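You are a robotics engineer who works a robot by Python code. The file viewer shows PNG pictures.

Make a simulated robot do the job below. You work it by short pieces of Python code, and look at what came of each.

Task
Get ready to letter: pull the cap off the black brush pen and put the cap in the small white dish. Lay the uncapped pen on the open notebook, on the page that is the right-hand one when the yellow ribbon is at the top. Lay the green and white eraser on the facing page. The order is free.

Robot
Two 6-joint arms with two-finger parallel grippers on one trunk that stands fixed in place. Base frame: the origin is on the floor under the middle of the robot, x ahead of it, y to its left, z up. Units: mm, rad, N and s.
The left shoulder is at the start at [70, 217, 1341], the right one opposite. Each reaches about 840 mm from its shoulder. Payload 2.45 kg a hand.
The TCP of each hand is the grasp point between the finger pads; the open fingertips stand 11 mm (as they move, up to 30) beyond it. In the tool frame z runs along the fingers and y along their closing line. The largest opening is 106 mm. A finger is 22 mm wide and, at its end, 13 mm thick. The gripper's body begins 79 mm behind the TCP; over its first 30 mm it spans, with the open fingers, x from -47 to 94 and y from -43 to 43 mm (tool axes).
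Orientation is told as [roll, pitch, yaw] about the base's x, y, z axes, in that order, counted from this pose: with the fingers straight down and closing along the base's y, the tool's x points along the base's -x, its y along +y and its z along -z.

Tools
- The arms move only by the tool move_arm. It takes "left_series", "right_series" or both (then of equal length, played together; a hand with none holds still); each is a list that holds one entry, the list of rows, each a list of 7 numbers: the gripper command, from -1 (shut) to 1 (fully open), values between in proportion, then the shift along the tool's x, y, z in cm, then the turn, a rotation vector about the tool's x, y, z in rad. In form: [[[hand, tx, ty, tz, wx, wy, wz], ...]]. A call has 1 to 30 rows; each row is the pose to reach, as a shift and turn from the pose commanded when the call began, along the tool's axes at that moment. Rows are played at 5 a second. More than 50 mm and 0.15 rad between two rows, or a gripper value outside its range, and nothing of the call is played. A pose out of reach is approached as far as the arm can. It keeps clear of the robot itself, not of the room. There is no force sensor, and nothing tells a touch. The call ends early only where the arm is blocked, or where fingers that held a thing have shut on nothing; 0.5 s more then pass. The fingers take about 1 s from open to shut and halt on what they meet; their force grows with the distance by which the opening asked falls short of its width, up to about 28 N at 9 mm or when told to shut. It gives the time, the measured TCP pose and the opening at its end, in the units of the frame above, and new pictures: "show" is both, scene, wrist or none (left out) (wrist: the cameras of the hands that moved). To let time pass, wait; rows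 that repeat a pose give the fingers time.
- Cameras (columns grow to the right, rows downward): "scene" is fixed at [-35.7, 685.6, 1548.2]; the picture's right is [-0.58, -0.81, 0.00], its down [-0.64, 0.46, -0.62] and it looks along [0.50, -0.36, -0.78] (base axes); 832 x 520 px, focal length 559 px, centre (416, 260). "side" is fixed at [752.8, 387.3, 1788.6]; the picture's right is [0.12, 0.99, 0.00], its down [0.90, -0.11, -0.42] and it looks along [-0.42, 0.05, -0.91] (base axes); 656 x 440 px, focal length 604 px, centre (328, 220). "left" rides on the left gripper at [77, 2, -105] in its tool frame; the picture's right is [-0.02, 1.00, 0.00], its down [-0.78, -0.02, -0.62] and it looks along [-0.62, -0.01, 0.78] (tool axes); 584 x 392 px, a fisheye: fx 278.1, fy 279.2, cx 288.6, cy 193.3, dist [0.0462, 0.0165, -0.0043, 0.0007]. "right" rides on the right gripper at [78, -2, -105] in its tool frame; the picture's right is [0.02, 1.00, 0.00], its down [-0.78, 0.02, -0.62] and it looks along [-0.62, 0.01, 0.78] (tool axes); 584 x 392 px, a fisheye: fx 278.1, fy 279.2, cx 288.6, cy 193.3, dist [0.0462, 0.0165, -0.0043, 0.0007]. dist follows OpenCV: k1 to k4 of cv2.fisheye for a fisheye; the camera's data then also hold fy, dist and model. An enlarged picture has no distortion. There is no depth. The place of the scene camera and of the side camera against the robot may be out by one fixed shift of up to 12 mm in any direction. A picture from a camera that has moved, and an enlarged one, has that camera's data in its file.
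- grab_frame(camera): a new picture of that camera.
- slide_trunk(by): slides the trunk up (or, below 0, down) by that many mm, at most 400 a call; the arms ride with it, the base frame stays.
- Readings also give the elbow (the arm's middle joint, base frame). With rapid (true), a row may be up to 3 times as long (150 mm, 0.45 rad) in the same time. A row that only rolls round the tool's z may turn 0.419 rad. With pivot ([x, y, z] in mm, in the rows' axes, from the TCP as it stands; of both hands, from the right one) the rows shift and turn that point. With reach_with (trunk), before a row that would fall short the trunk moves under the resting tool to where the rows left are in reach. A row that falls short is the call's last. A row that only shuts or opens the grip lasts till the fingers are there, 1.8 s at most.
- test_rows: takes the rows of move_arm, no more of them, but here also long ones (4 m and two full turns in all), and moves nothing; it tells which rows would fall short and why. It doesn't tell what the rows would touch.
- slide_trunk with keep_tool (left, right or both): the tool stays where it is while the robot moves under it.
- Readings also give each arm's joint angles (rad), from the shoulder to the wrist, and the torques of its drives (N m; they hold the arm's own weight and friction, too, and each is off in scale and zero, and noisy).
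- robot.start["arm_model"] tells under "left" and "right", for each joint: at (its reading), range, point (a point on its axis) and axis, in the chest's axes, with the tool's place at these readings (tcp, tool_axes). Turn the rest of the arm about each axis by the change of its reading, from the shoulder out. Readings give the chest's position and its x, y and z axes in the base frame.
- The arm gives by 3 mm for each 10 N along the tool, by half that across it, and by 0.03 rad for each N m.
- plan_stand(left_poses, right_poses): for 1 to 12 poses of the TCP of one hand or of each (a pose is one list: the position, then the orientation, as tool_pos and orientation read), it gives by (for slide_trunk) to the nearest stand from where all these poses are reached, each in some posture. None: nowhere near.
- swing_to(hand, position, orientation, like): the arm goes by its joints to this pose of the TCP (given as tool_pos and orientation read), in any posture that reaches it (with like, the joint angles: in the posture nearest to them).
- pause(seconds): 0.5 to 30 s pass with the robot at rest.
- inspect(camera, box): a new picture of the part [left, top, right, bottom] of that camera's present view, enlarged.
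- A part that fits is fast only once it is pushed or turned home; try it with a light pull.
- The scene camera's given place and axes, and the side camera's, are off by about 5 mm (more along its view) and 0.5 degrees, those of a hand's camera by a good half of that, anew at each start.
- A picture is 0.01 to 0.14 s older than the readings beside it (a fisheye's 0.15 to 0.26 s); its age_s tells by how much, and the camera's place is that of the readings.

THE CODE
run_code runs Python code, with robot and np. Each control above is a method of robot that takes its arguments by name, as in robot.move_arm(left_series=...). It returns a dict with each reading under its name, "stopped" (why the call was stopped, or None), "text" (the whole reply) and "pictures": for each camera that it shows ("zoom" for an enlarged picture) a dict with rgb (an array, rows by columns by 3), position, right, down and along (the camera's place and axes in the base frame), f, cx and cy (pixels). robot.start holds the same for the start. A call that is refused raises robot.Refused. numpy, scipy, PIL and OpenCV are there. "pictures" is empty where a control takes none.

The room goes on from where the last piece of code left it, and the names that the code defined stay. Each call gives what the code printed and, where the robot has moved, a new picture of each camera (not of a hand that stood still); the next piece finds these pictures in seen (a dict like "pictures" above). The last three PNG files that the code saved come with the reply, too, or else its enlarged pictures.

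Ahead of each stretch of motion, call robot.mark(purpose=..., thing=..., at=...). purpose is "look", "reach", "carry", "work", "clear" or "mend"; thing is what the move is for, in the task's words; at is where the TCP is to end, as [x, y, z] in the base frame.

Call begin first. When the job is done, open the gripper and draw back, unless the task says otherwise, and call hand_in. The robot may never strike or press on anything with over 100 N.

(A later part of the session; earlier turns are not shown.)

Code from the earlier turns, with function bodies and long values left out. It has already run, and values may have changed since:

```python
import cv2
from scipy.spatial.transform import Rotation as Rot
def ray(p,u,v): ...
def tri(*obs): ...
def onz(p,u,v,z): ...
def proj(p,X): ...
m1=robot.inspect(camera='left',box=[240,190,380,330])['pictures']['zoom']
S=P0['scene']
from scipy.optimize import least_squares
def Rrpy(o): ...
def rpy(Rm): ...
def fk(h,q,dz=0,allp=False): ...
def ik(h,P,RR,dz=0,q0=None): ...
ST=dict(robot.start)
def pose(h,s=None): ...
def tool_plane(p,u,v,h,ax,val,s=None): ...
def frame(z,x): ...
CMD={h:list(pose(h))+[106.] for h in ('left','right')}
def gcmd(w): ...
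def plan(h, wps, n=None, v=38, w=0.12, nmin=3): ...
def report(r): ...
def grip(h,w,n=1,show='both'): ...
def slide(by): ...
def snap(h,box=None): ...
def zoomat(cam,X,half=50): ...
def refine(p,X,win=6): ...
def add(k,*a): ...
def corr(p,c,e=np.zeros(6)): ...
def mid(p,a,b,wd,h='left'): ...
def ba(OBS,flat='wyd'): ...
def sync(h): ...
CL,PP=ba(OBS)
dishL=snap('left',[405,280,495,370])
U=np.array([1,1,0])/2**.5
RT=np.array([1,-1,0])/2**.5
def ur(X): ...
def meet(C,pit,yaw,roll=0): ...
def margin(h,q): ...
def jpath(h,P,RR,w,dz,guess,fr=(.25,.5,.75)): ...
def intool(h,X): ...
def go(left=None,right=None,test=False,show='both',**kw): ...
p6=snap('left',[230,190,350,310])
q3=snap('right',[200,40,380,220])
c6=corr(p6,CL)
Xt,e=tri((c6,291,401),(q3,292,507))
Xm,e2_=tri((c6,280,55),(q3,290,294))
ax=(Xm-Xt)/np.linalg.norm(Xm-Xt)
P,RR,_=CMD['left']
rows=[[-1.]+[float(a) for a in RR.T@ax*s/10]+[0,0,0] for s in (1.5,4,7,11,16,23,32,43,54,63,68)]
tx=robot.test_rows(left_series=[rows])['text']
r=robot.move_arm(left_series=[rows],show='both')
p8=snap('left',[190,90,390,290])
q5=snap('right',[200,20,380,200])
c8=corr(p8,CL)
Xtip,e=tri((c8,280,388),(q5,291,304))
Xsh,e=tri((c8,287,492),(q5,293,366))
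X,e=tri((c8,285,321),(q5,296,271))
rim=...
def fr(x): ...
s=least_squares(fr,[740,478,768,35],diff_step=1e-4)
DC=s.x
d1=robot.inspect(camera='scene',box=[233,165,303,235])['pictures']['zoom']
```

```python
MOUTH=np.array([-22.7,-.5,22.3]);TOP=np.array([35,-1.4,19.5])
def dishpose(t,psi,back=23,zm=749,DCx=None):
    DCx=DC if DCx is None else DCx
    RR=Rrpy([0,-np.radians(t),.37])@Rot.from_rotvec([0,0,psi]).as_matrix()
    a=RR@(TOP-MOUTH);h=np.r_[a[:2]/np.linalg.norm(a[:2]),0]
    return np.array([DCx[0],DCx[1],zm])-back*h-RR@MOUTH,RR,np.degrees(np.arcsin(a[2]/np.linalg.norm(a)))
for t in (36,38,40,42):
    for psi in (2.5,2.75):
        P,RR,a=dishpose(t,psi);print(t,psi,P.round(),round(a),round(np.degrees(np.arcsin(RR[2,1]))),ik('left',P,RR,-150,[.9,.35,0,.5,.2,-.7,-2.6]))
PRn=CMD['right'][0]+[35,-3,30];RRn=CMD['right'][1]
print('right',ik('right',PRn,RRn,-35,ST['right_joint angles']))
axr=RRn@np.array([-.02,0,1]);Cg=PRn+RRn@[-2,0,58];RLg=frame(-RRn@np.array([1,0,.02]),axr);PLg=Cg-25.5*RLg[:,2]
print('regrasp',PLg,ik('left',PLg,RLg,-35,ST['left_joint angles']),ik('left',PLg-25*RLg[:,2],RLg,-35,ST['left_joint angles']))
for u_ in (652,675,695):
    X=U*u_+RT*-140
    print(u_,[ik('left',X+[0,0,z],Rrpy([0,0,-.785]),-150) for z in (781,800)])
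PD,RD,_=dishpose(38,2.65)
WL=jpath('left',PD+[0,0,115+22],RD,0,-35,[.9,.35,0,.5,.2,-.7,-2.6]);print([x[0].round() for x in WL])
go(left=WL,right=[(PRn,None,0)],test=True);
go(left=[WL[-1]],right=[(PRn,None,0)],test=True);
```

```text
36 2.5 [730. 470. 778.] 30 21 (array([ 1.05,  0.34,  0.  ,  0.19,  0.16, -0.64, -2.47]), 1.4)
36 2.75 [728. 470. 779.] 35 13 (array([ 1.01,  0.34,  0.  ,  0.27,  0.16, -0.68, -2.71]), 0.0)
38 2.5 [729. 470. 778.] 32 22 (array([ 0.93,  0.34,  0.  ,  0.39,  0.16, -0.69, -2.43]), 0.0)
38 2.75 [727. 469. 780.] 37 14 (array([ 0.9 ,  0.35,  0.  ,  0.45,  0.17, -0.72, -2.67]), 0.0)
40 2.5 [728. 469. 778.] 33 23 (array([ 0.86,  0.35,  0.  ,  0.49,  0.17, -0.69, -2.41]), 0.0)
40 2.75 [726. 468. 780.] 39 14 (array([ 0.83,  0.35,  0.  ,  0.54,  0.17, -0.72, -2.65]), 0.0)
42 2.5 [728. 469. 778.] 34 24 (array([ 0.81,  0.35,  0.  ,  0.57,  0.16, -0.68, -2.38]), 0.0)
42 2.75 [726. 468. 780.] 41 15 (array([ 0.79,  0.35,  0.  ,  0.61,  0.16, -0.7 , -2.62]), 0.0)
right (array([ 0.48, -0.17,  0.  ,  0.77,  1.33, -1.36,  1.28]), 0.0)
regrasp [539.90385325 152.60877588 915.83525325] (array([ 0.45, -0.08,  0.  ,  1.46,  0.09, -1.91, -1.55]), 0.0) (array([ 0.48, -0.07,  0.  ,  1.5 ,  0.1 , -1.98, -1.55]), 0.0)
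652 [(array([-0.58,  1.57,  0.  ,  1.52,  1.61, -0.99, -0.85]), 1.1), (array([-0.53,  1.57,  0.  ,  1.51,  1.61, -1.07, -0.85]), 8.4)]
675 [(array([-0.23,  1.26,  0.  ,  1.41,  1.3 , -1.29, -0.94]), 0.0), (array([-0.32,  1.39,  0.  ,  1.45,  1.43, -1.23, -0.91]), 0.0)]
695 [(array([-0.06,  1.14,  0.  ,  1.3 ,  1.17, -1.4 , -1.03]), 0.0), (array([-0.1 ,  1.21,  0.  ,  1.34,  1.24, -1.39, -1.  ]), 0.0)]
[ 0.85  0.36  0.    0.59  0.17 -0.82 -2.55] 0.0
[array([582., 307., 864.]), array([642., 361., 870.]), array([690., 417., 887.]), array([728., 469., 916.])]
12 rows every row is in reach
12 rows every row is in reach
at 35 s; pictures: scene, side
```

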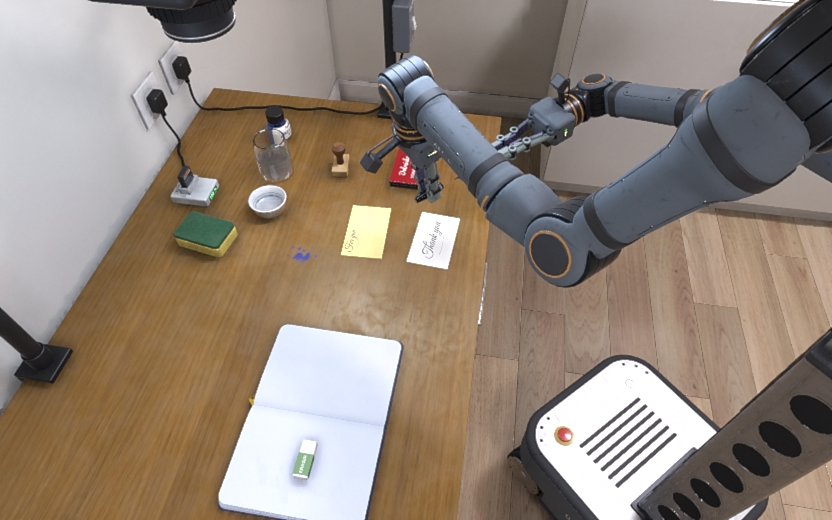

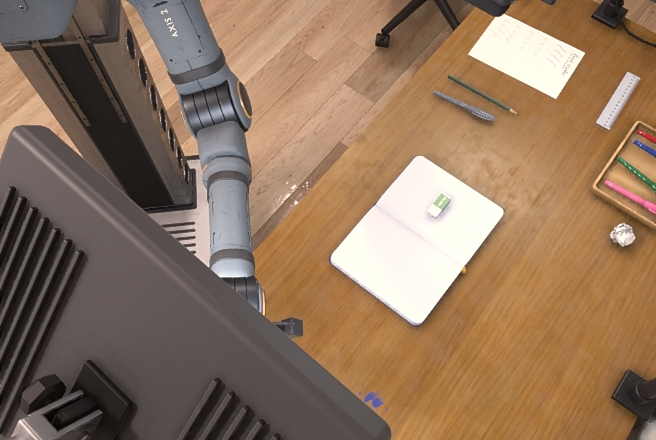

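```python
PD,RD,_=dishpose(39,2.7)
robot.mark(purpose='carry',thing='cap of the black brush pen',at=PD.round(1).tolist())
r=go(left=[(PD+[0,0,115+26],RD,0)],right=[(PRn,None,0)])
d3=snap('left',[220,80,360,220])
q6=snap('right',[200,20,380,200])
s14=zoomat('scene',PRn+[0,50,0],45)
```

```text
t 38.4 stopped None
left [727.1, 467.9, 917.1] [0.335, 0.601, -2.224] w 18.6 cmd [727.2 468.7 920.4] q [0.803, 0.365, 0.0, 0.688, 0.176, -0.85, -2.578] tq [19.13, 4.27, 0.23, 8.09, -0.24, 0.89, -0.03]
right [538.0, 92.6, 901.3] [-0.002, 1.433, -1.625] w 10.4 cmd [536.9  91.5 900.6] q [0.464, -0.171, 0.0, 0.796, 1.33, -1.363, 1.288] tq [14.29, -4.56, 0.55, 7.86, 1.34, -0.35, -0.18]
chest [5.0, 1.8, 1305.0]
at 38 s; pictures: scene, right, left, side, 145_zoom.png, 146_zoom.png, 148_zoom.png
```

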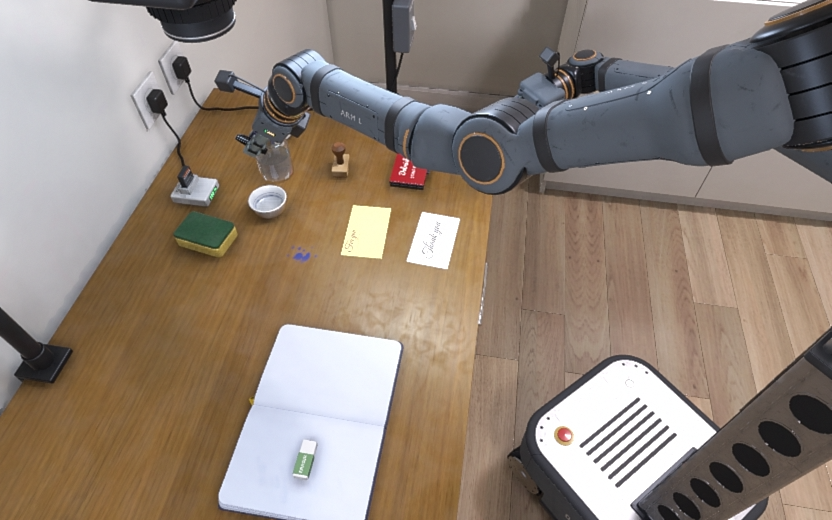

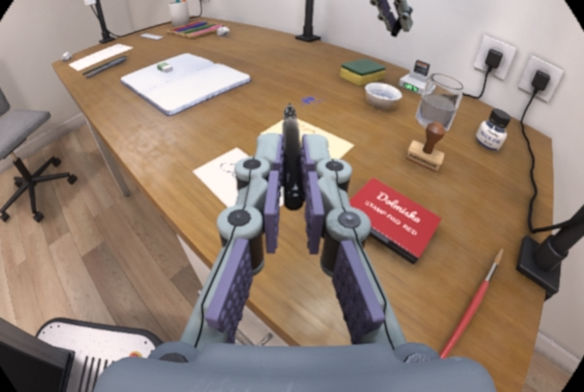

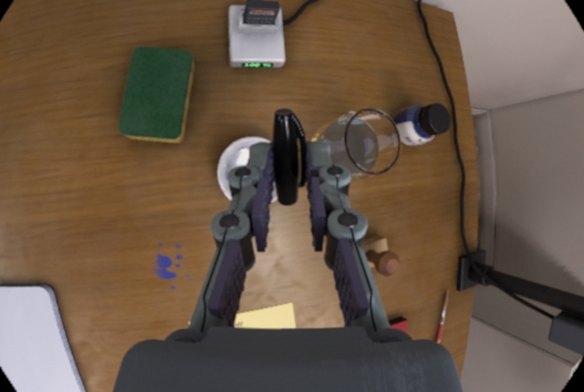

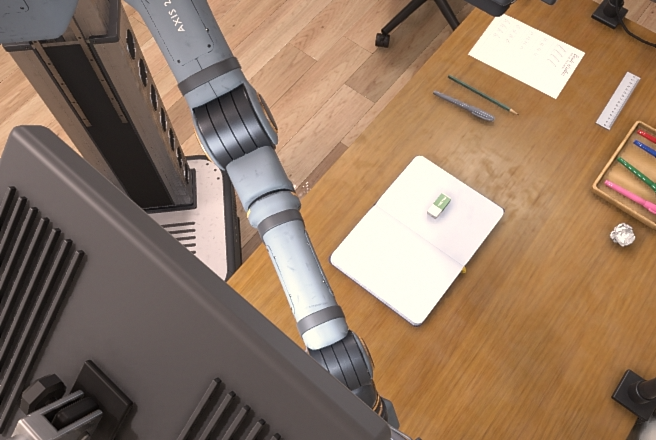

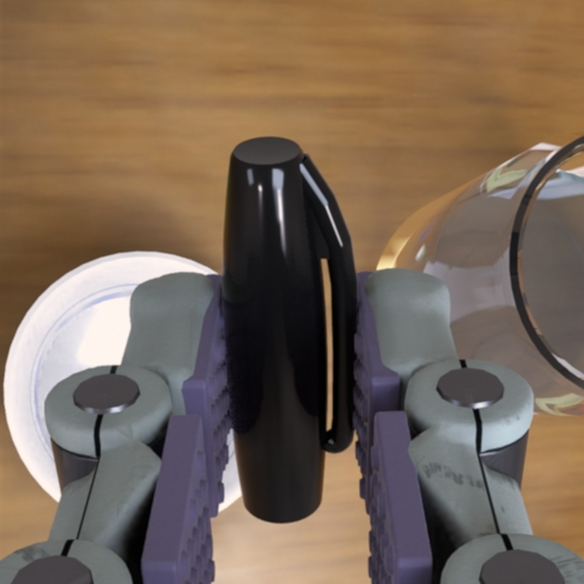

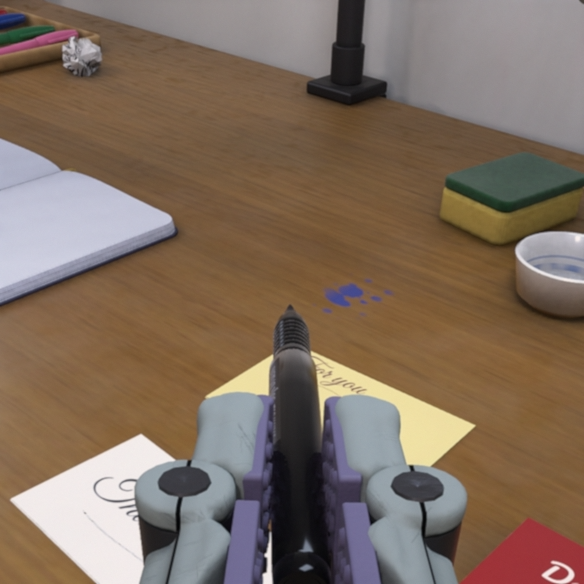

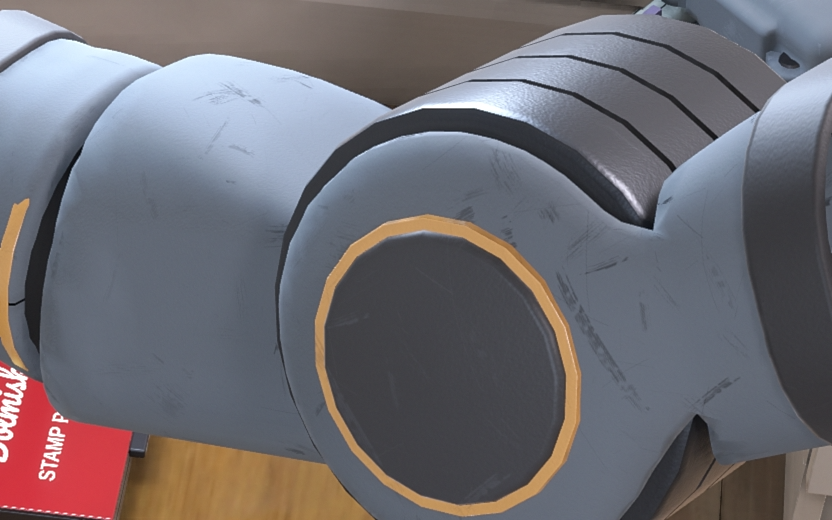

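```python
cd=corr(d3,CL)
pts=np.array([onz(cd,u,v,766) for u,v in [(140,251),(212,270),(4,390),(40,295),(58,503),(232,503)]])
s=least_squares(lambda x:np.hypot(pts[:,0]-x[0],pts[:,1]-x[1])-x[2],[742,478,36]);print('rim',s.x.round(1),s.fun.round(1))
DC2=s.x
print('glass rim near side',onz(cd,512,270,828))
P,RR=pose('left');print('mouth',(P+RR@MOUTH).round(1),'top',(P+RR@TOP).round(1),'cam',cd['position'])
P,RR=pose('right');print('pen tip',(P+RR@[-3,0,118]).round(1))
assert np.linalg.norm(DC2[:2]-DC[:2])<8
robot.mark(purpose='carry',thing='cap of the black brush pen',at=PD.round(1).tolist())
r=slide(-112)
d4=snap('left',[210,90,370,250])
s15=zoomat('scene',[745,478,775],35)
d5=zoomat('right',[740,478,775],35)
```

```text
rim [741.3 476.4  36.5] [ 0.  -0.1 -0.2  0.1  0.1 -0. ]
glass rim near side [808.  438.7 828. ]
mouth [728.5 458.4 886.8] top [755.2 496.2 921.3] cam [ 709.64714172  498.54097762 1048.39095204]
pen tip [544.1 208.9 882.1]
t 40.5 stopped None
left [727.7, 468.3, 806.6] [0.335, 0.601, -2.224] w 18.6 cmd [727.2 468.7 808.4] q [0.806, 0.363, 0.0, 0.682, 0.176, -0.848, -2.58] tq [20.56, 4.22, 0.21, 7.61, -0.16, 1.04, -0.08]
right [538.7, 92.2, 789.0] [-0.002, 1.434, -1.622] w 10.4 cmd [536.9  91.5 788.6] q [0.466, -0.173, 0.0, 0.794, 1.332, -1.363, 1.286] tq [14.54, -4.84, 0.43, 7.43, 1.38, -0.32, -0.21]
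chest [4.4, 1.0, 1192.9]
at 40 s; pictures: scene, right, left, side, 151_zoom.png, 153_zoom.png, 155_zoom.png
```

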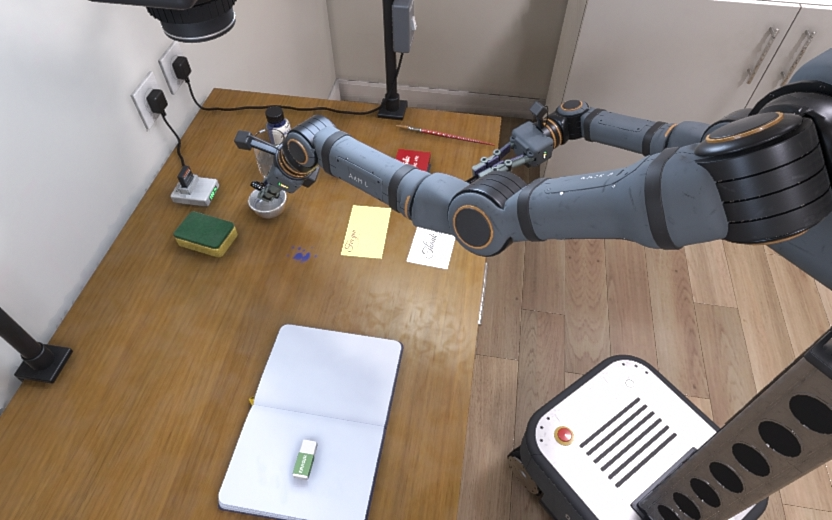

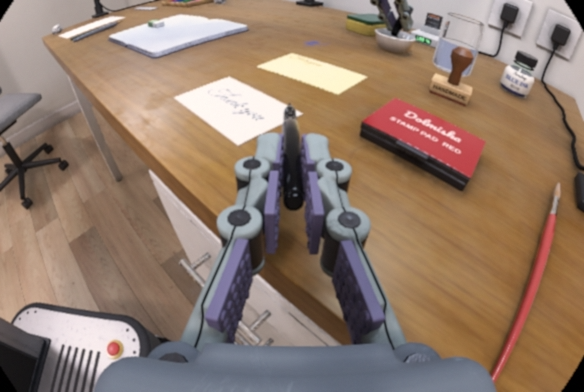

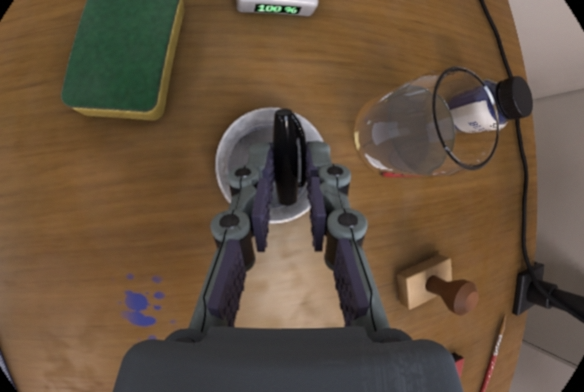

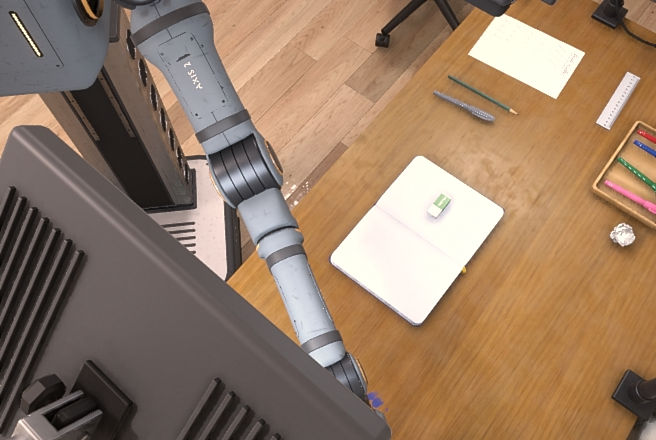

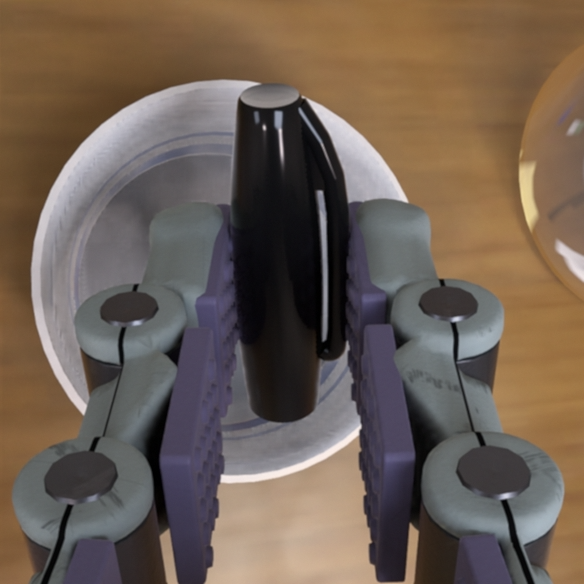

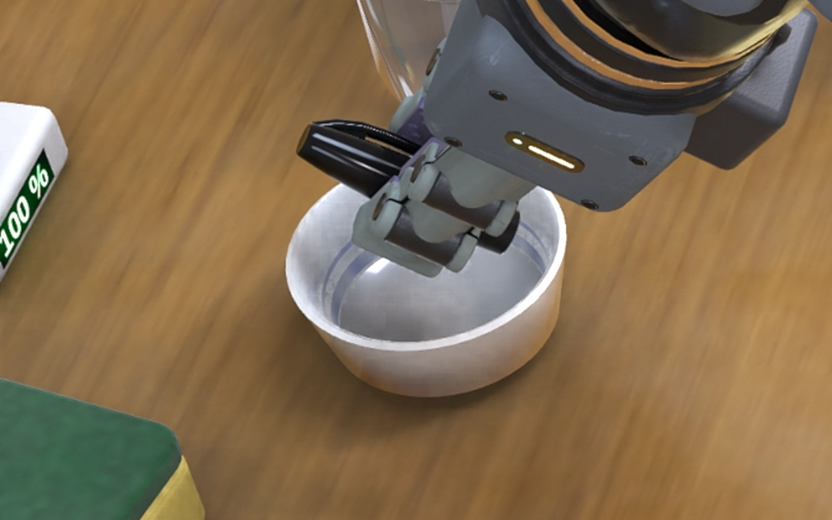

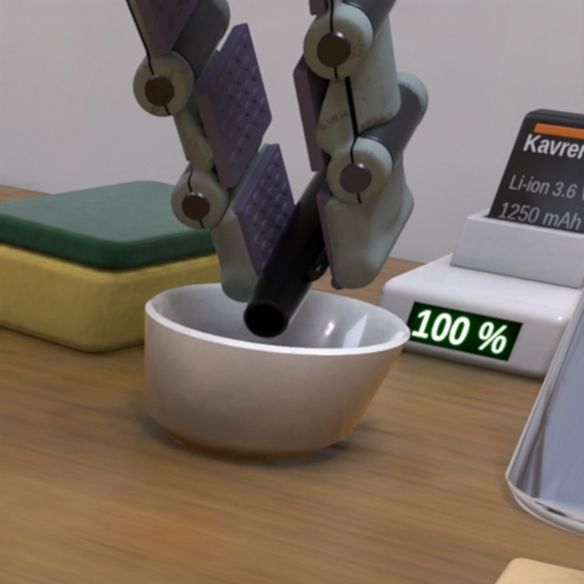

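```python
def circ(p,uv,z):
    pts=np.array([onz(p,u,v,z) for u,v in uv])
    s=least_squares(lambda x:np.hypot(pts[:,0]-x[0],pts[:,1]-x[1])-x[2],[742,478,33]);return s.x.round(1),np.abs(s.fun).max().round(1)
cd=corr(d4,CL)
DC3,_=circ(cd,[(225,79),(32,275),(100,127),(80,409),(240,483),(358,439),(380,155)],766);print('rim',DC3,_)
print('floor',circ(cd,[(228,154),(150,170),(100,218),(81,275),(240,423)],743))
print('scene rim',circ(d1,[(435,152),(272,262),(552,238),(385,351),(320,189),(500,318),(300,322)],773))
for z in (747,750,753): print(z-7,circ(d1,[(440,233),(327,310),(526,268),(370,254),(340,283),(490,241)],z))
def fingerpts(w):
    pts=[]
    for s in(-1,1):
        for x in(-11,0,11):
            for z in np.linspace(-40,28,18): pts.append([x,s*(w/2+13),z])
            for zc,yc,rr in((-4,12,8),(-34,13,9)):
                for a in np.linspace(0,2*np.pi,16): pts.append([x*1.15,s*(w/2+yc+rr*np.cos(a)),zc+rr*np.sin(a)])
    return np.array(pts)
def clear(P,RR,w):
    X=P+fingerpts(w)@RR.T;rad=np.hypot(X[:,0]-DC3[0],X[:,1]-DC3[1])
    prof=np.r_[np.c_[np.linspace(0,27,28),np.full(28,743)],np.c_[np.linspace(28,34.5,24),np.linspace(744,766,24)],[[36.5,766]]]
    d=np.hypot(rad[:,None]-prof[:,0],X[:,2:3]-prof[:,1]).min(1);i=d.argmin();return d[i].round(1),fingerpts(w)[i].round()
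for back in(23,21):
    P,RR,_=dishpose(39,2.7,back,749,DC3);print(back,P.round(1),[clear(P,RR,w) for w in(18.6,24,28)],ik('left',P,RR,-147,ST['left_joint angles']))
```

```text
rim [739.3 476.9  36.5] 0.2
floor (array([739.5, 476.6,  27.8]), np.float64(0.1))
scene rim (array([751.4, 472.6,  36. ]), np.float64(0.1))
740 (array([756. , 471.1,  27.2]), np.float64(0.3))
743 (array([753.1, 471.9,  27.1]), np.float64(0.2))
746 (array([750.1, 472.7,  26.9]), np.float64(0.3))
23 [724.6 467.5 779.4] [(np.float64(0.4), array([-13., -24.,   4.])), (np.float64(0.3), array([-11., -25.,   4.])), (np.float64(0.5), array([-11.,  27.,  28.]))] (array([ 0.85,  0.35,  0.  ,  0.52,  0.17, -0.72, -2.6 ]), 0.0)
21 [725.8 469.1 779.4] [(np.float64(0.7), array([-13., -24.,   4.])), (np.float64(0.7), array([-11., -25.,   0.])), (np.float64(0.1), array([-11., -27.,   0.]))] (array([ 0.86,  0.35,  0.  ,  0.49,  0.17, -0.71, -2.61]), 0.0)
at 40 s; pictures: none, as the robot has not moved
```

```python
from scipy.optimize import minimize
poly=np.array([[-1,744.5],[27.3,744.5],[30.5,749],[32.3,757],[34.3,766],[36.5,766],[34,752],[28,738.5],[-1,738.5]],np.float32)
poly[0,0]=poly[-1,0]=-50;poly[-1,1]=poly[-2,1]=700
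def sd(X):
    rad=np.hypot(X[:,0]-DC3[0],X[:,1]-DC3[1])
    return np.array([-cv2.pointPolygonTest(poly,(float(a),float(b)),True) for a,b in zip(rad,X[:,2])])
a_=np.linspace(0,2*np.pi,12,endpoint=False)
cap=np.concatenate([MOUTH+(TOP-MOUTH)*f+np.c_[0*a_,np.cos(a_),np.sin(a_)]*rr for f,rr in((0,5.7),(.25,6.5),(.5,6.8),(1,4.5))])
FP=fingerpts(25);FP=FP[FP[:,0]<1]
for t in (36,39):
  for psi in (2.7,2.9,3.03):
    for zm in (750.5,753,756):
        P,RR,_=dishpose(t,psi,22,zm,DC3)
        def cost(x):
            Q=P+[x[0],x[1],0]
            return -min(sd(Q+FP@RR.T).min(),sd(Q+cap@RR.T).min()+3,3)+.02*np.hypot(*x)
        s=minimize(cost,[2,-1],method='Nelder-Mead',options=dict(initial_simplex=[[0,0],[5,0],[0,5]],xatol=.1,fatol=.02))
        Q=P+[*s.x,0];h=RR@(TOP-MOUTH);h=h[:2]/np.linalg.norm(h[:2]);m=(Q+RR@MOUTH)[:2]-DC3[:2]
        print(t,psi,zm,Q.round(1),'clr',sd(Q+FP@RR.T).min().round(1),sd(Q+cap@RR.T).min().round(1),'mouth',(m@h).round(1),(m[0]*h[1]-m[1]*h[0]).round(1),ik('left',Q,RR,-147,ST['left_joint angles']))
```

```text
36 2.7 750.5 [728.5 471.3 780.7] clr 0.3 1.3 mouth -19.0 0.5 (array([ 1.05,  0.34,  0.  ,  0.19,  0.16, -0.64, -2.67]), 1.0)
36 2.7 753 [728.9 470.4 783.2] clr 1.4 3.8 mouth -19.5 1.3 (array([ 1.05,  0.34,  0.  ,  0.19,  0.16, -0.65, -2.67]), 0.2)
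36 2.7 756 [726.3 469.2 786.2] clr 3.3 6.8 mouth -22.0 -0.0 (array([ 0.94,  0.35,  0.  ,  0.4 ,  0.17, -0.75, -2.64]), 0.0)
36 2.9 750.5 [729.4 470.9 781.6] clr 2.6 1.4 mouth -17.6 1.4 (array([ 1.05,  0.34,  0.  ,  0.19,  0.16, -0.64, -2.87]), 1.4)
36 2.9 753 [725.3 469.3 784.1] clr 3.0 3.9 mouth -21.8 0.0 (array([ 0.94,  0.35,  0.  ,  0.4 ,  0.17, -0.75, -2.84]), 0.0)
36 2.9 756 [725.1 469.2 787.1] clr 3.6 6.9 mouth -22.0 0.0 (array([ 0.92,  0.35,  0.  ,  0.44,  0.17, -0.77, -2.83]), 0.0)
36 3.03 750.5 [725.5 470.1 781.8] clr 3.0 1.4 mouth -20.8 -0.0 (array([ 0.96,  0.35,  0.  ,  0.36,  0.17, -0.72, -2.98]), 0.0)
36 3.03 753 [724.4 469.5 784.3] clr 3.1 3.9 mouth -22.0 0.0 (array([ 0.92,  0.35,  0.  ,  0.42,  0.17, -0.76, -2.96]), 0.0)
36 3.03 756 [724.4 469.5 787.3] clr 4.0 6.9 mouth -22.0 0.0 (array([ 0.91,  0.35,  0.  ,  0.45,  0.17, -0.77, -2.96]), 0.0)
39 2.7 750.5 [727.6 470.  780.9] clr 0.3 1.4 mouth -19.3 1.1 (array([ 0.88,  0.35,  0.  ,  0.46,  0.17, -0.7 , -2.62]), 0.0)
39 2.7 753 [734.1 462.3 783.4] clr 3.0 3.6 mouth -21.7 10.7 (array([ 0.92,  0.33,  0.  ,  0.41,  0.14, -0.68, -2.61]), 0.0)
39 2.7 756 [725.2 468.3 786.4] clr 3.0 6.9 mouth -22.0 -0.0 (array([ 0.84,  0.35,  0.  ,  0.56,  0.17, -0.75, -2.6 ]), 0.0)
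39 2.9 750.5 [728.  469.5 781.8] clr 2.0 1.6 mouth -18.0 1.9 (array([ 0.88,  0.35,  0.  ,  0.47,  0.17, -0.7 , -2.82]), 0.0)
39 2.9 753 [724.6 468.8 784.3] clr 3.0 4.1 mouth -21.0 0.2 (array([ 0.84,  0.35,  0.  ,  0.55,  0.17, -0.75, -2.8 ]), 0.0)
39 2.9 756 [723.8 468.3 787.3] clr 3.5 7.1 mouth -22.0 0.0 (array([ 0.82,  0.36,  0.  ,  0.58,  0.17, -0.77, -2.79]), 0.0)
39 3.03 750.5 [724.8 469.7 782.1] clr 3.1 1.6 mouth -19.9 0.1 (array([ 0.85,  0.35,  0.  ,  0.52,  0.17, -0.73, -2.94]), 0.0)
39 3.03 753 [723.2 469.  784.6] clr 3.1 4.1 mouth -21.7 -0.1 (array([ 0.83,  0.36,  0.  ,  0.57,  0.18, -0.75, -2.93]), 0.0)
39 3.03 756 [723.  468.8 787.6] clr 3.8 7.1 mouth -22.0 0.0 (array([ 0.82,  0.36,  0.  ,  0.59,  0.18, -0.77, -2.92]), 0.0)
at 40 s; pictures: none, as the robot has not moved
```

```python
PD,RD,_=dishpose(37,2.98,21,751.5,DC3)
print(PD,sd(PD+FP@RD.T).min(),sd(PD+cap@RD.T).min())
sync('left')
robot.mark(purpose='carry',thing='cap of the black brush pen',at=PD.round(1).tolist())
r=go(left=[(PD+[0,0,9],RD,0),(PD,RD,0)],v=9,w=.11)
d6=snap('left',[210,90,370,250])
s16=zoomat('scene',[745,478,775],35)
d7=zoomat('right',[740,478,775],35)
P,RR=pose('left');print(sd(P+FP@RR.T).min(),sd(P+cap@RR.T).min())
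```

```text
[725.04097378 469.64898317 782.84121188] 2.958352908207681 2.44775390625
t 42.6 stopped None
left [726.2, 470.0, 783.0] [0.119, 0.636, -2.571] w 18.6 cmd [725.  469.6 782.8] q [0.883, 0.353, 0.0, 0.494, 0.175, -0.764, -2.901] tq [19.51, 3.67, 0.41, 7.49, 0.0, 0.68, 0.03]
right [538.9, 92.3, 788.7] [-0.002, 1.433, -1.624] w 10.4 cmd [536.9  91.5 788.6] q [0.468, -0.173, 0.0, 0.792, 1.33, -1.361, 1.286] tq [14.65, -4.25, 0.51, 7.67, 1.33, -0.37, -0.17]
chest [4.5, 1.0, 1192.9]
3.331367790013127 2.602783203125
at 43 s; pictures: scene, left, side, 159_zoom.png, 161_zoom.png, 163_zoom.png
```

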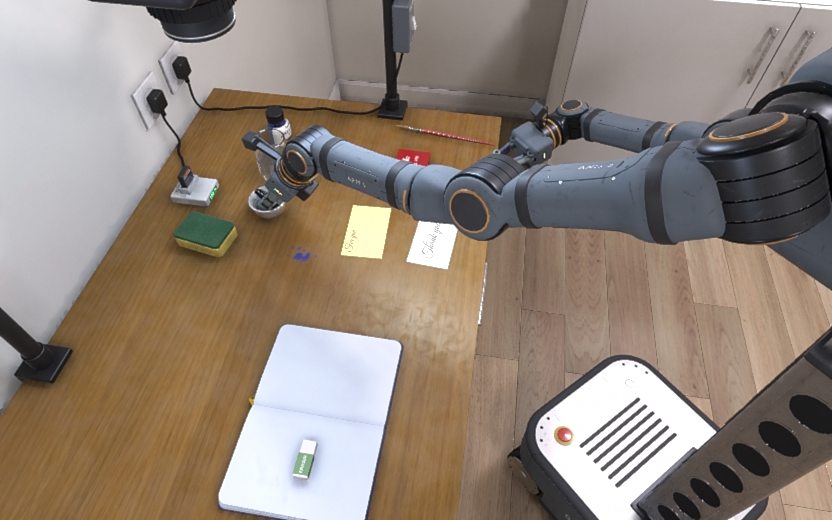

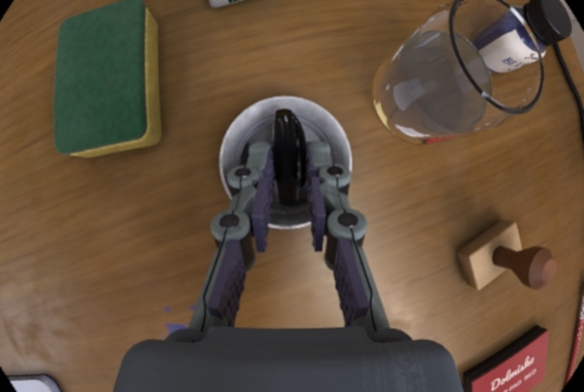

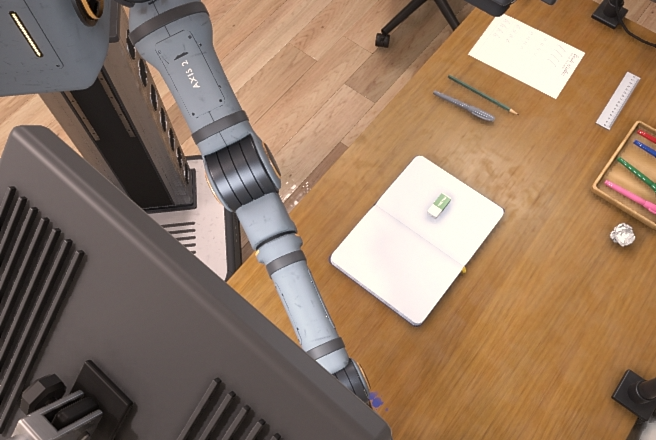

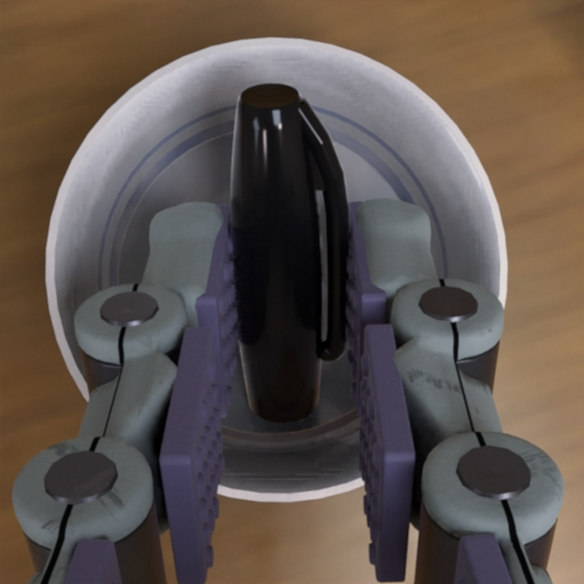

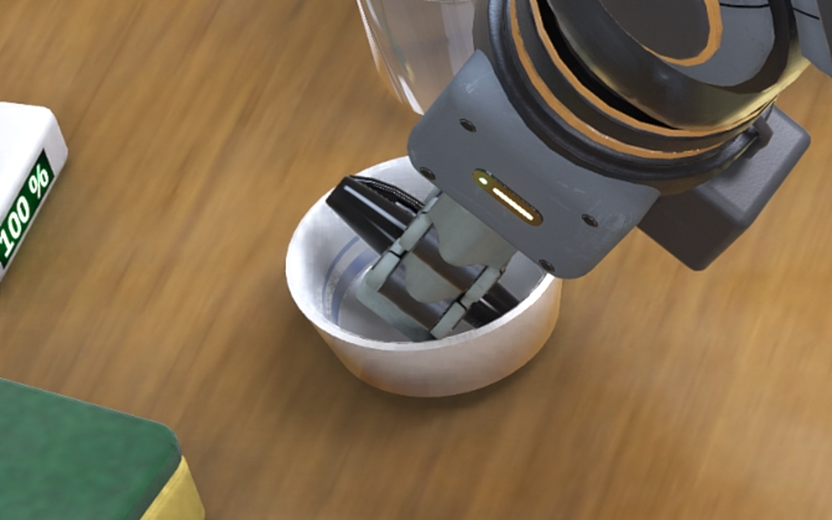

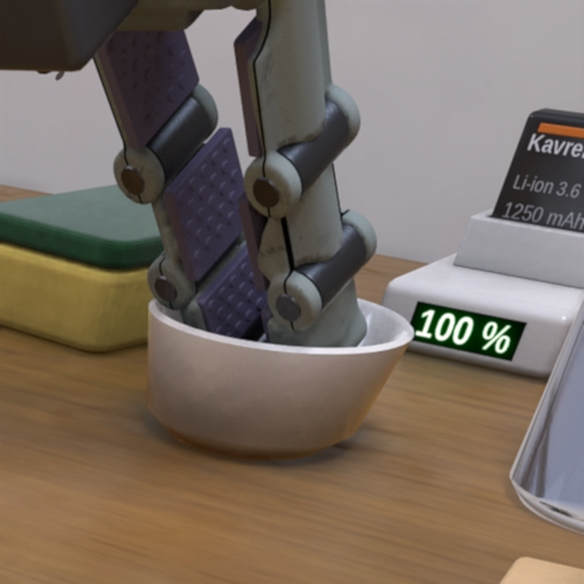

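```python
robot.mark(purpose='clear',thing='cap of the black brush pen',at=PD.round(1).tolist())
r=grip('left',26)
d8=snap('left',[210,90,370,250])
s17=zoomat('scene',[745,478,775],35)
q7=snap('right',[200,20,380,200])
```

```text
t 44.1 stopped None
left [725.9, 469.9, 783.5] [0.121, 0.634, -2.57] w 25.8 cmd [725.  469.6 782.8] q [0.878, 0.353, 0.0, 0.503, 0.176, -0.771, -2.899] tq [20.8, 3.57, 0.02, 7.81, -0.09, 1.02, -0.11]
right [538.9, 92.3, 788.6] [-0.002, 1.433, -1.624] w 10.4 cmd [536.9  91.5 788.6] q [0.466, -0.173, 0.0, 0.792, 1.33, -1.361, 1.286] tq [14.31, -4.71, 0.33, 7.76, 1.32, -0.39, -0.15]
chest [4.6, 1.0, 1192.9]
at 44 s; pictures: scene, left, side, 166_zoom.png, 168_zoom.png, 169_zoom.png
```

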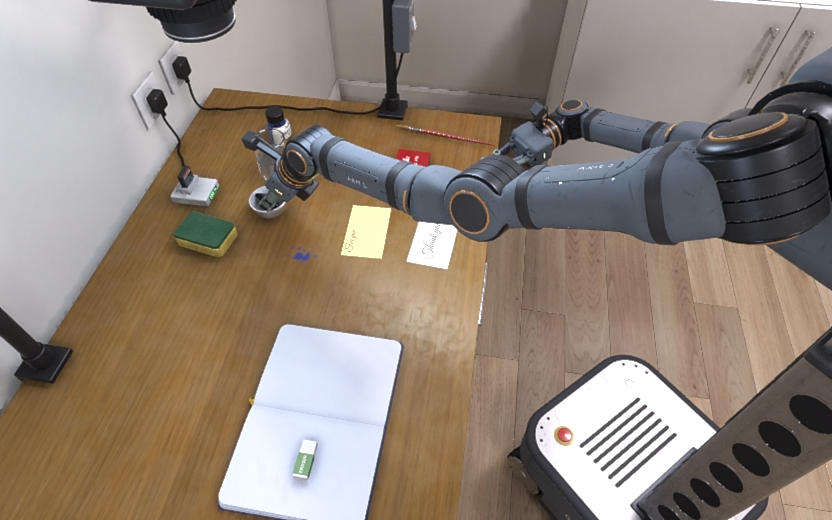

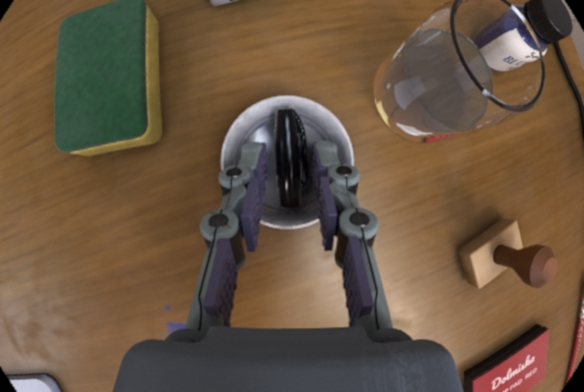

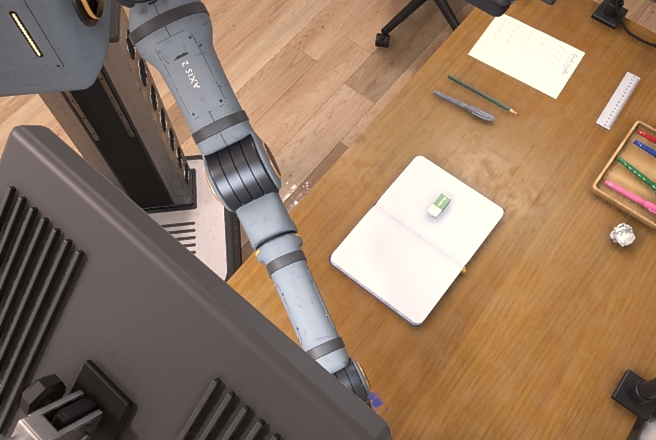

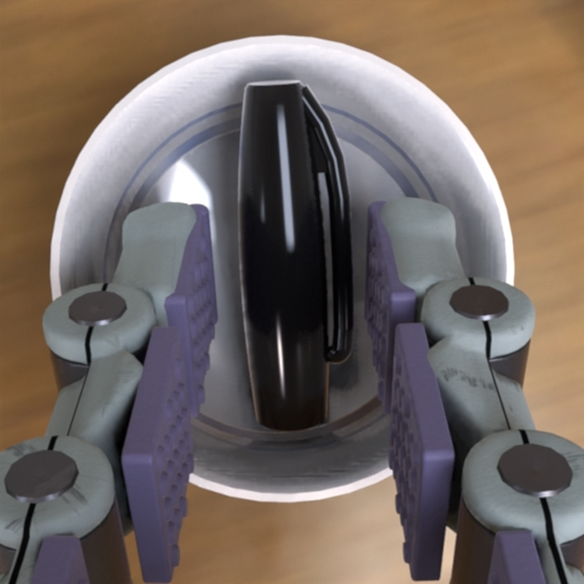

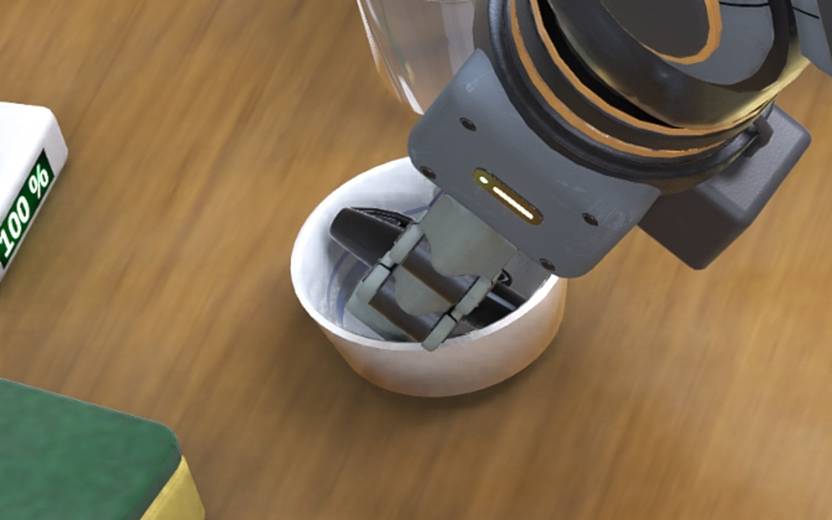

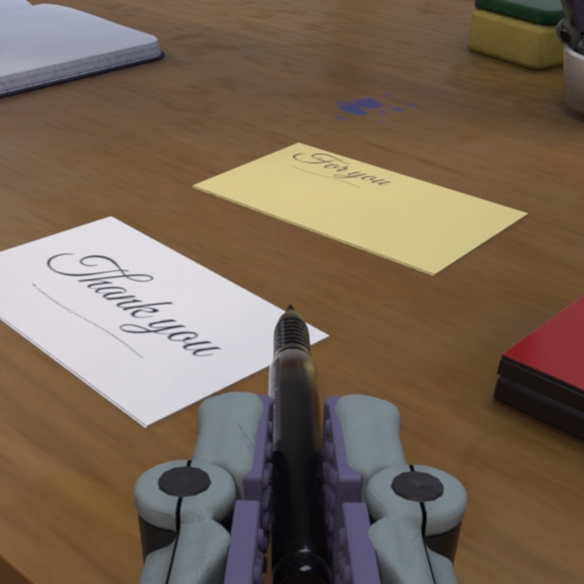

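```python
PRm,RRm=pose('right')
axr=RRm@np.array([-.015,-.012,1]);axr/=np.linalg.norm(axr)
Cg=PRm+RRm@[-2.4,.6,58]
zl=-RRm[:,0];zl-=axr*(zl@axr);zl=Rot.from_rotvec(-axr*.12).apply(zl);print(zl)
RLg=frame(zl,axr);PLg=Cg-24*RLg[:,2]
PRE=PLg-22*RLg[:,2]+10*axr
print(PLg,ik('left',PLg,RLg,-147,[.4,0,0,1.5,.1,-1.8,-1.5]),ik('left',PRE,RLg,-147,[.4,0,0,1.5,.1,-1.8,-1.5]))
sync('left');P,RR=pose('left')
def slerp(A,B,f): return Rot.from_rotvec(Rot.from_matrix(B@A.T).as_rotvec()*f).as_matrix()@A
WL=[(P+[-2,-1,38],RR,26),([630,335,850],slerp(RR,RLg,.55),32),(PRE,RLg,34)]
pl=go(left=WL,test=True);print(pl['left'][2][:,[0,1,2,6]].round())
robot.mark(purpose='reach',thing='uncapped black brush pen',at=PLg.round(1).tolist())
r=go(left=WL)
p9=snap('left',[190,70,390,270])
q8=snap('right',[200,20,380,200])
s18=zoomat('scene',[745,478,775],30)
```

```text
[ 0.11177943 -0.15559198 -0.9813621 ]
[539.73795298 153.04969502 801.8110215 ] (array([ 0.36, -0.09,  0.  ,  1.58,  0.07, -1.82, -1.55]), 0.0) (array([ 0.38, -0.05,  0.  ,  1.62,  0.11, -1.88, -1.54]), 0.0)
21 rows every row is in reach
[[726. 470. 787.  26.]
 [726. 470. 795.  26.]
 [725. 470. 808.  26.]
 [724. 469. 820.  26.]
 [721. 466. 827.  26.]
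 [713. 456. 833.  27.]
 [701. 440. 838.  28.]
 [687. 420. 843.  29.]
 [671. 397. 846.  30.]
 [655. 373. 848.  31.]
 [640. 350. 850.  32.]
 [626. 329. 850.  32.]
 [613. 307. 849.  33.]
 [600. 284. 847.  33.]
 [587. 261. 843.  33.]
 [573. 236. 839.  34.]
 [561. 212. 834.  34.]
 [551. 194. 829.  34.]
 [544. 179. 826.  34.]
 [540. 170. 823.  34.]
 [538. 166. 822.  34.]]
t 49.3 stopped None
left [535.8, 166.5, 819.7] [0.117, -0.151, -1.615] w 32.0 cmd [537.7 166.3 821.9] q [0.365, -0.058, 0.0, 1.641, 0.103, -1.887, -1.55] tq [15.0, -1.24, 0.31, 6.63, 0.33, 0.28, -0.09]
right [538.8, 91.8, 788.7] [-0.002, 1.435, -1.623] w 10.4 cmd [536.9  91.5 788.6] q [0.469, -0.173, 0.0, 0.789, 1.332, -1.361, 1.285] tq [14.74, -4.19, 0.48, 8.05, 1.33, -0.39, -0.15]
chest [3.3, -0.7, 1193.7]
at 49 s; pictures: scene, left, side, 174_zoom.png, 175_zoom.png, 177_zoom.png
```

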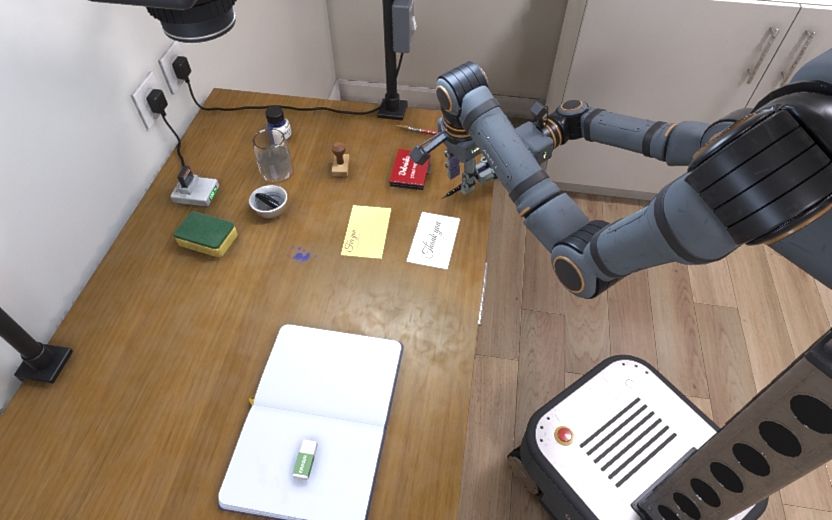

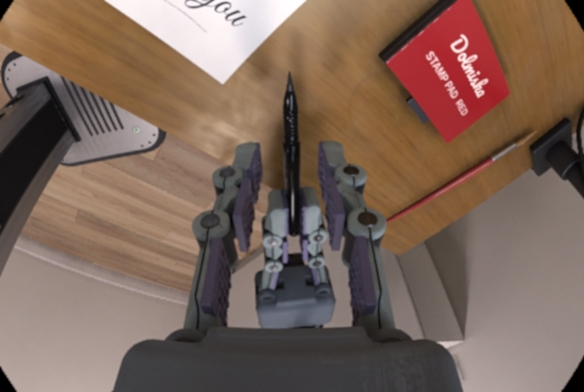

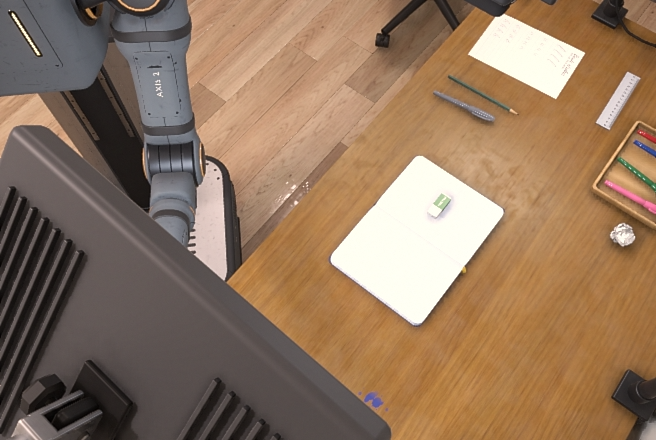

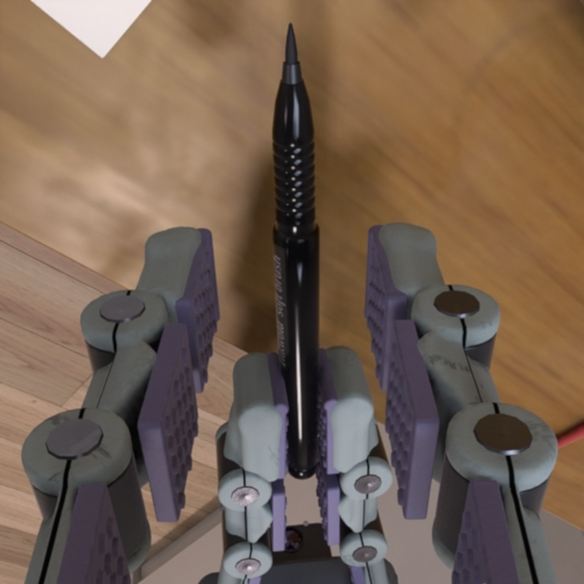

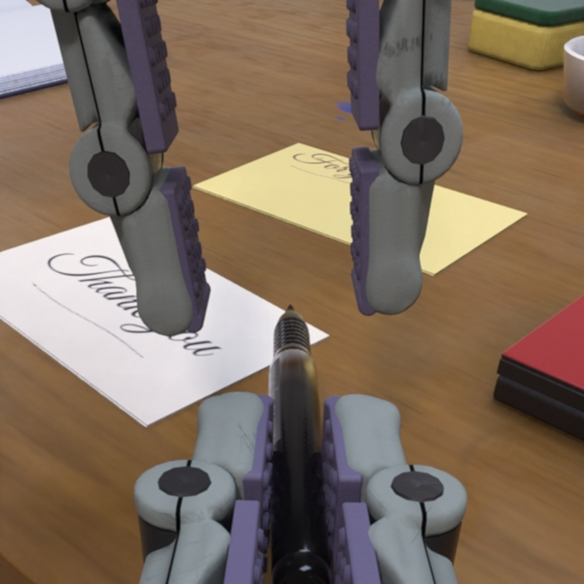

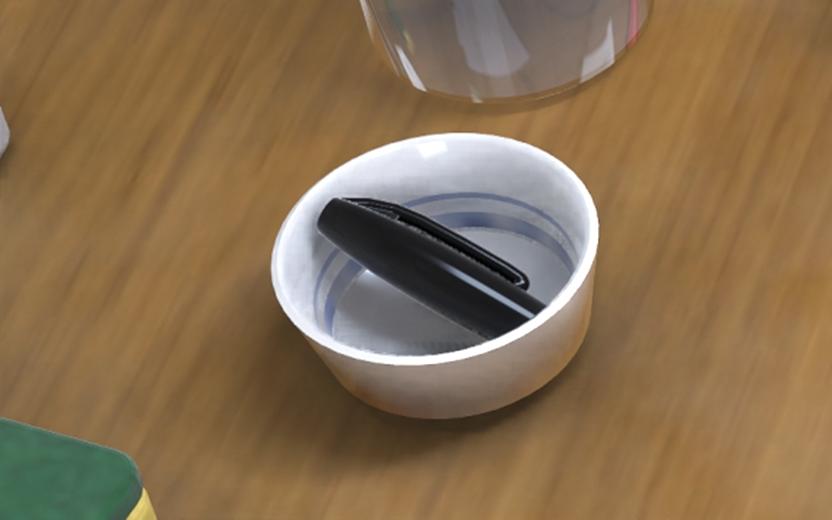

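```python
c9=corr(p9,CL);Q={}
for nm,a,b in [('tip',(291,22),(291,304)),('sh',(296,229),(293,366)),('tail',(302,466),(299,578)),('ltA',(218,302),(200,329)),('ltB',(365,298),(359,313)),('rtA',(286,404),(272,398)),('rtB',(323,400),(326,399))]:
    X,e=tri((c9,*a),(q8,*b));Q[nm]=X;print(nm,X,e,'R',intool('right',X),'L',intool('left',X))
d9=zoomat('right',[740,478,765],28)
```

```text
tip [544.2 207.6 770.2] [0.4, 0.4] R [ -2.6  -0.4 117.4] L [48.4  1.5 43.2]
sh [542.6 164.2 776.9] [0.1, 0.1] R [-1.9  0.2 73.4] L [ 4.5  1.9 43.1]
tail [539.7  85.  786.4] [0.5, 0.5] R [-3.2  1.2 -6.4] L [-75.3   2.2  45.7]
ltA [522.1 157.2 790.9] [1.0, 1.0] R [ 10.9 -20.   63.6] L [ -5.5 -16.7  28.2]
ltB [555.9 157.  794.6] [0.7, 0.7] R [14.8 13.8 64.6] L [-4.7 17.3 28.3]
rtA [536.2 124.4 794.8] [0.1, 0.1] R [10.4 -4.2 31.3] L [-37.8  -1.4  31. ]
rtB [546.1 124.1 794.6] [0.4, 0.4] R [10.3  5.7 31.5] L [-37.7   8.4  32.3]
at 49 s; pictures: 180_zoom.png
```

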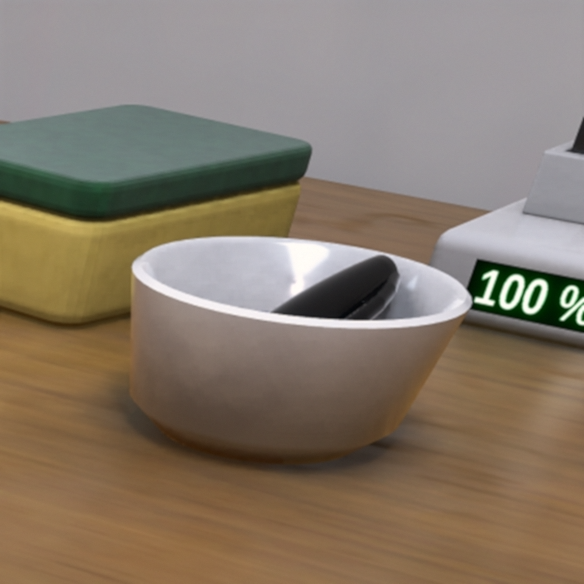

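```python
sync('left');CMD['left'][2]=32;P,RR=pose('left')
T=P+RR@[-11,1.4,20];R3=RR@Rot.from_rotvec([0,.012,-.005]).as_matrix()
robot.mark(purpose='reach',thing='uncapped black brush pen',at=T.round(1).tolist())
r=go(left=[(T,R3,28)],v=10)
p10=snap('left',[190,70,390,270])
q9=snap('right',[200,20,380,200])
for nm in ('tip','sh','tail','rtA'): print(nm,intool('left',Q[nm]))
```

```text
t 50.4 stopped None
left [538.4, 154.2, 802.7] [0.115, -0.14, -1.605] w 27.9 cmd [538.9 152.5 801.9] q [0.356, -0.103, 0.0, 1.592, 0.045, -1.834, -1.553] tq [13.86, -2.13, -0.1, 7.28, 0.31, 0.19, 0.02]
right [538.8, 91.8, 788.8] [-0.002, 1.435, -1.623] w 10.4 cmd [536.9  91.5 788.6] q [0.469, -0.173, 0.0, 0.789, 1.332, -1.361, 1.285] tq [14.52, -4.06, 0.39, 7.83, 1.33, -0.36, -0.16]
chest [3.3, -0.7, 1193.7]
tip [57.6  1.1 25. ]
sh [13.6  1.1 24.4]
tail [-66.2   0.7  26. ]
rtA [-28.5  -2.5  11.8]
at 50 s; pictures: scene, left, side, 183_zoom.png, 184_zoom.png
```

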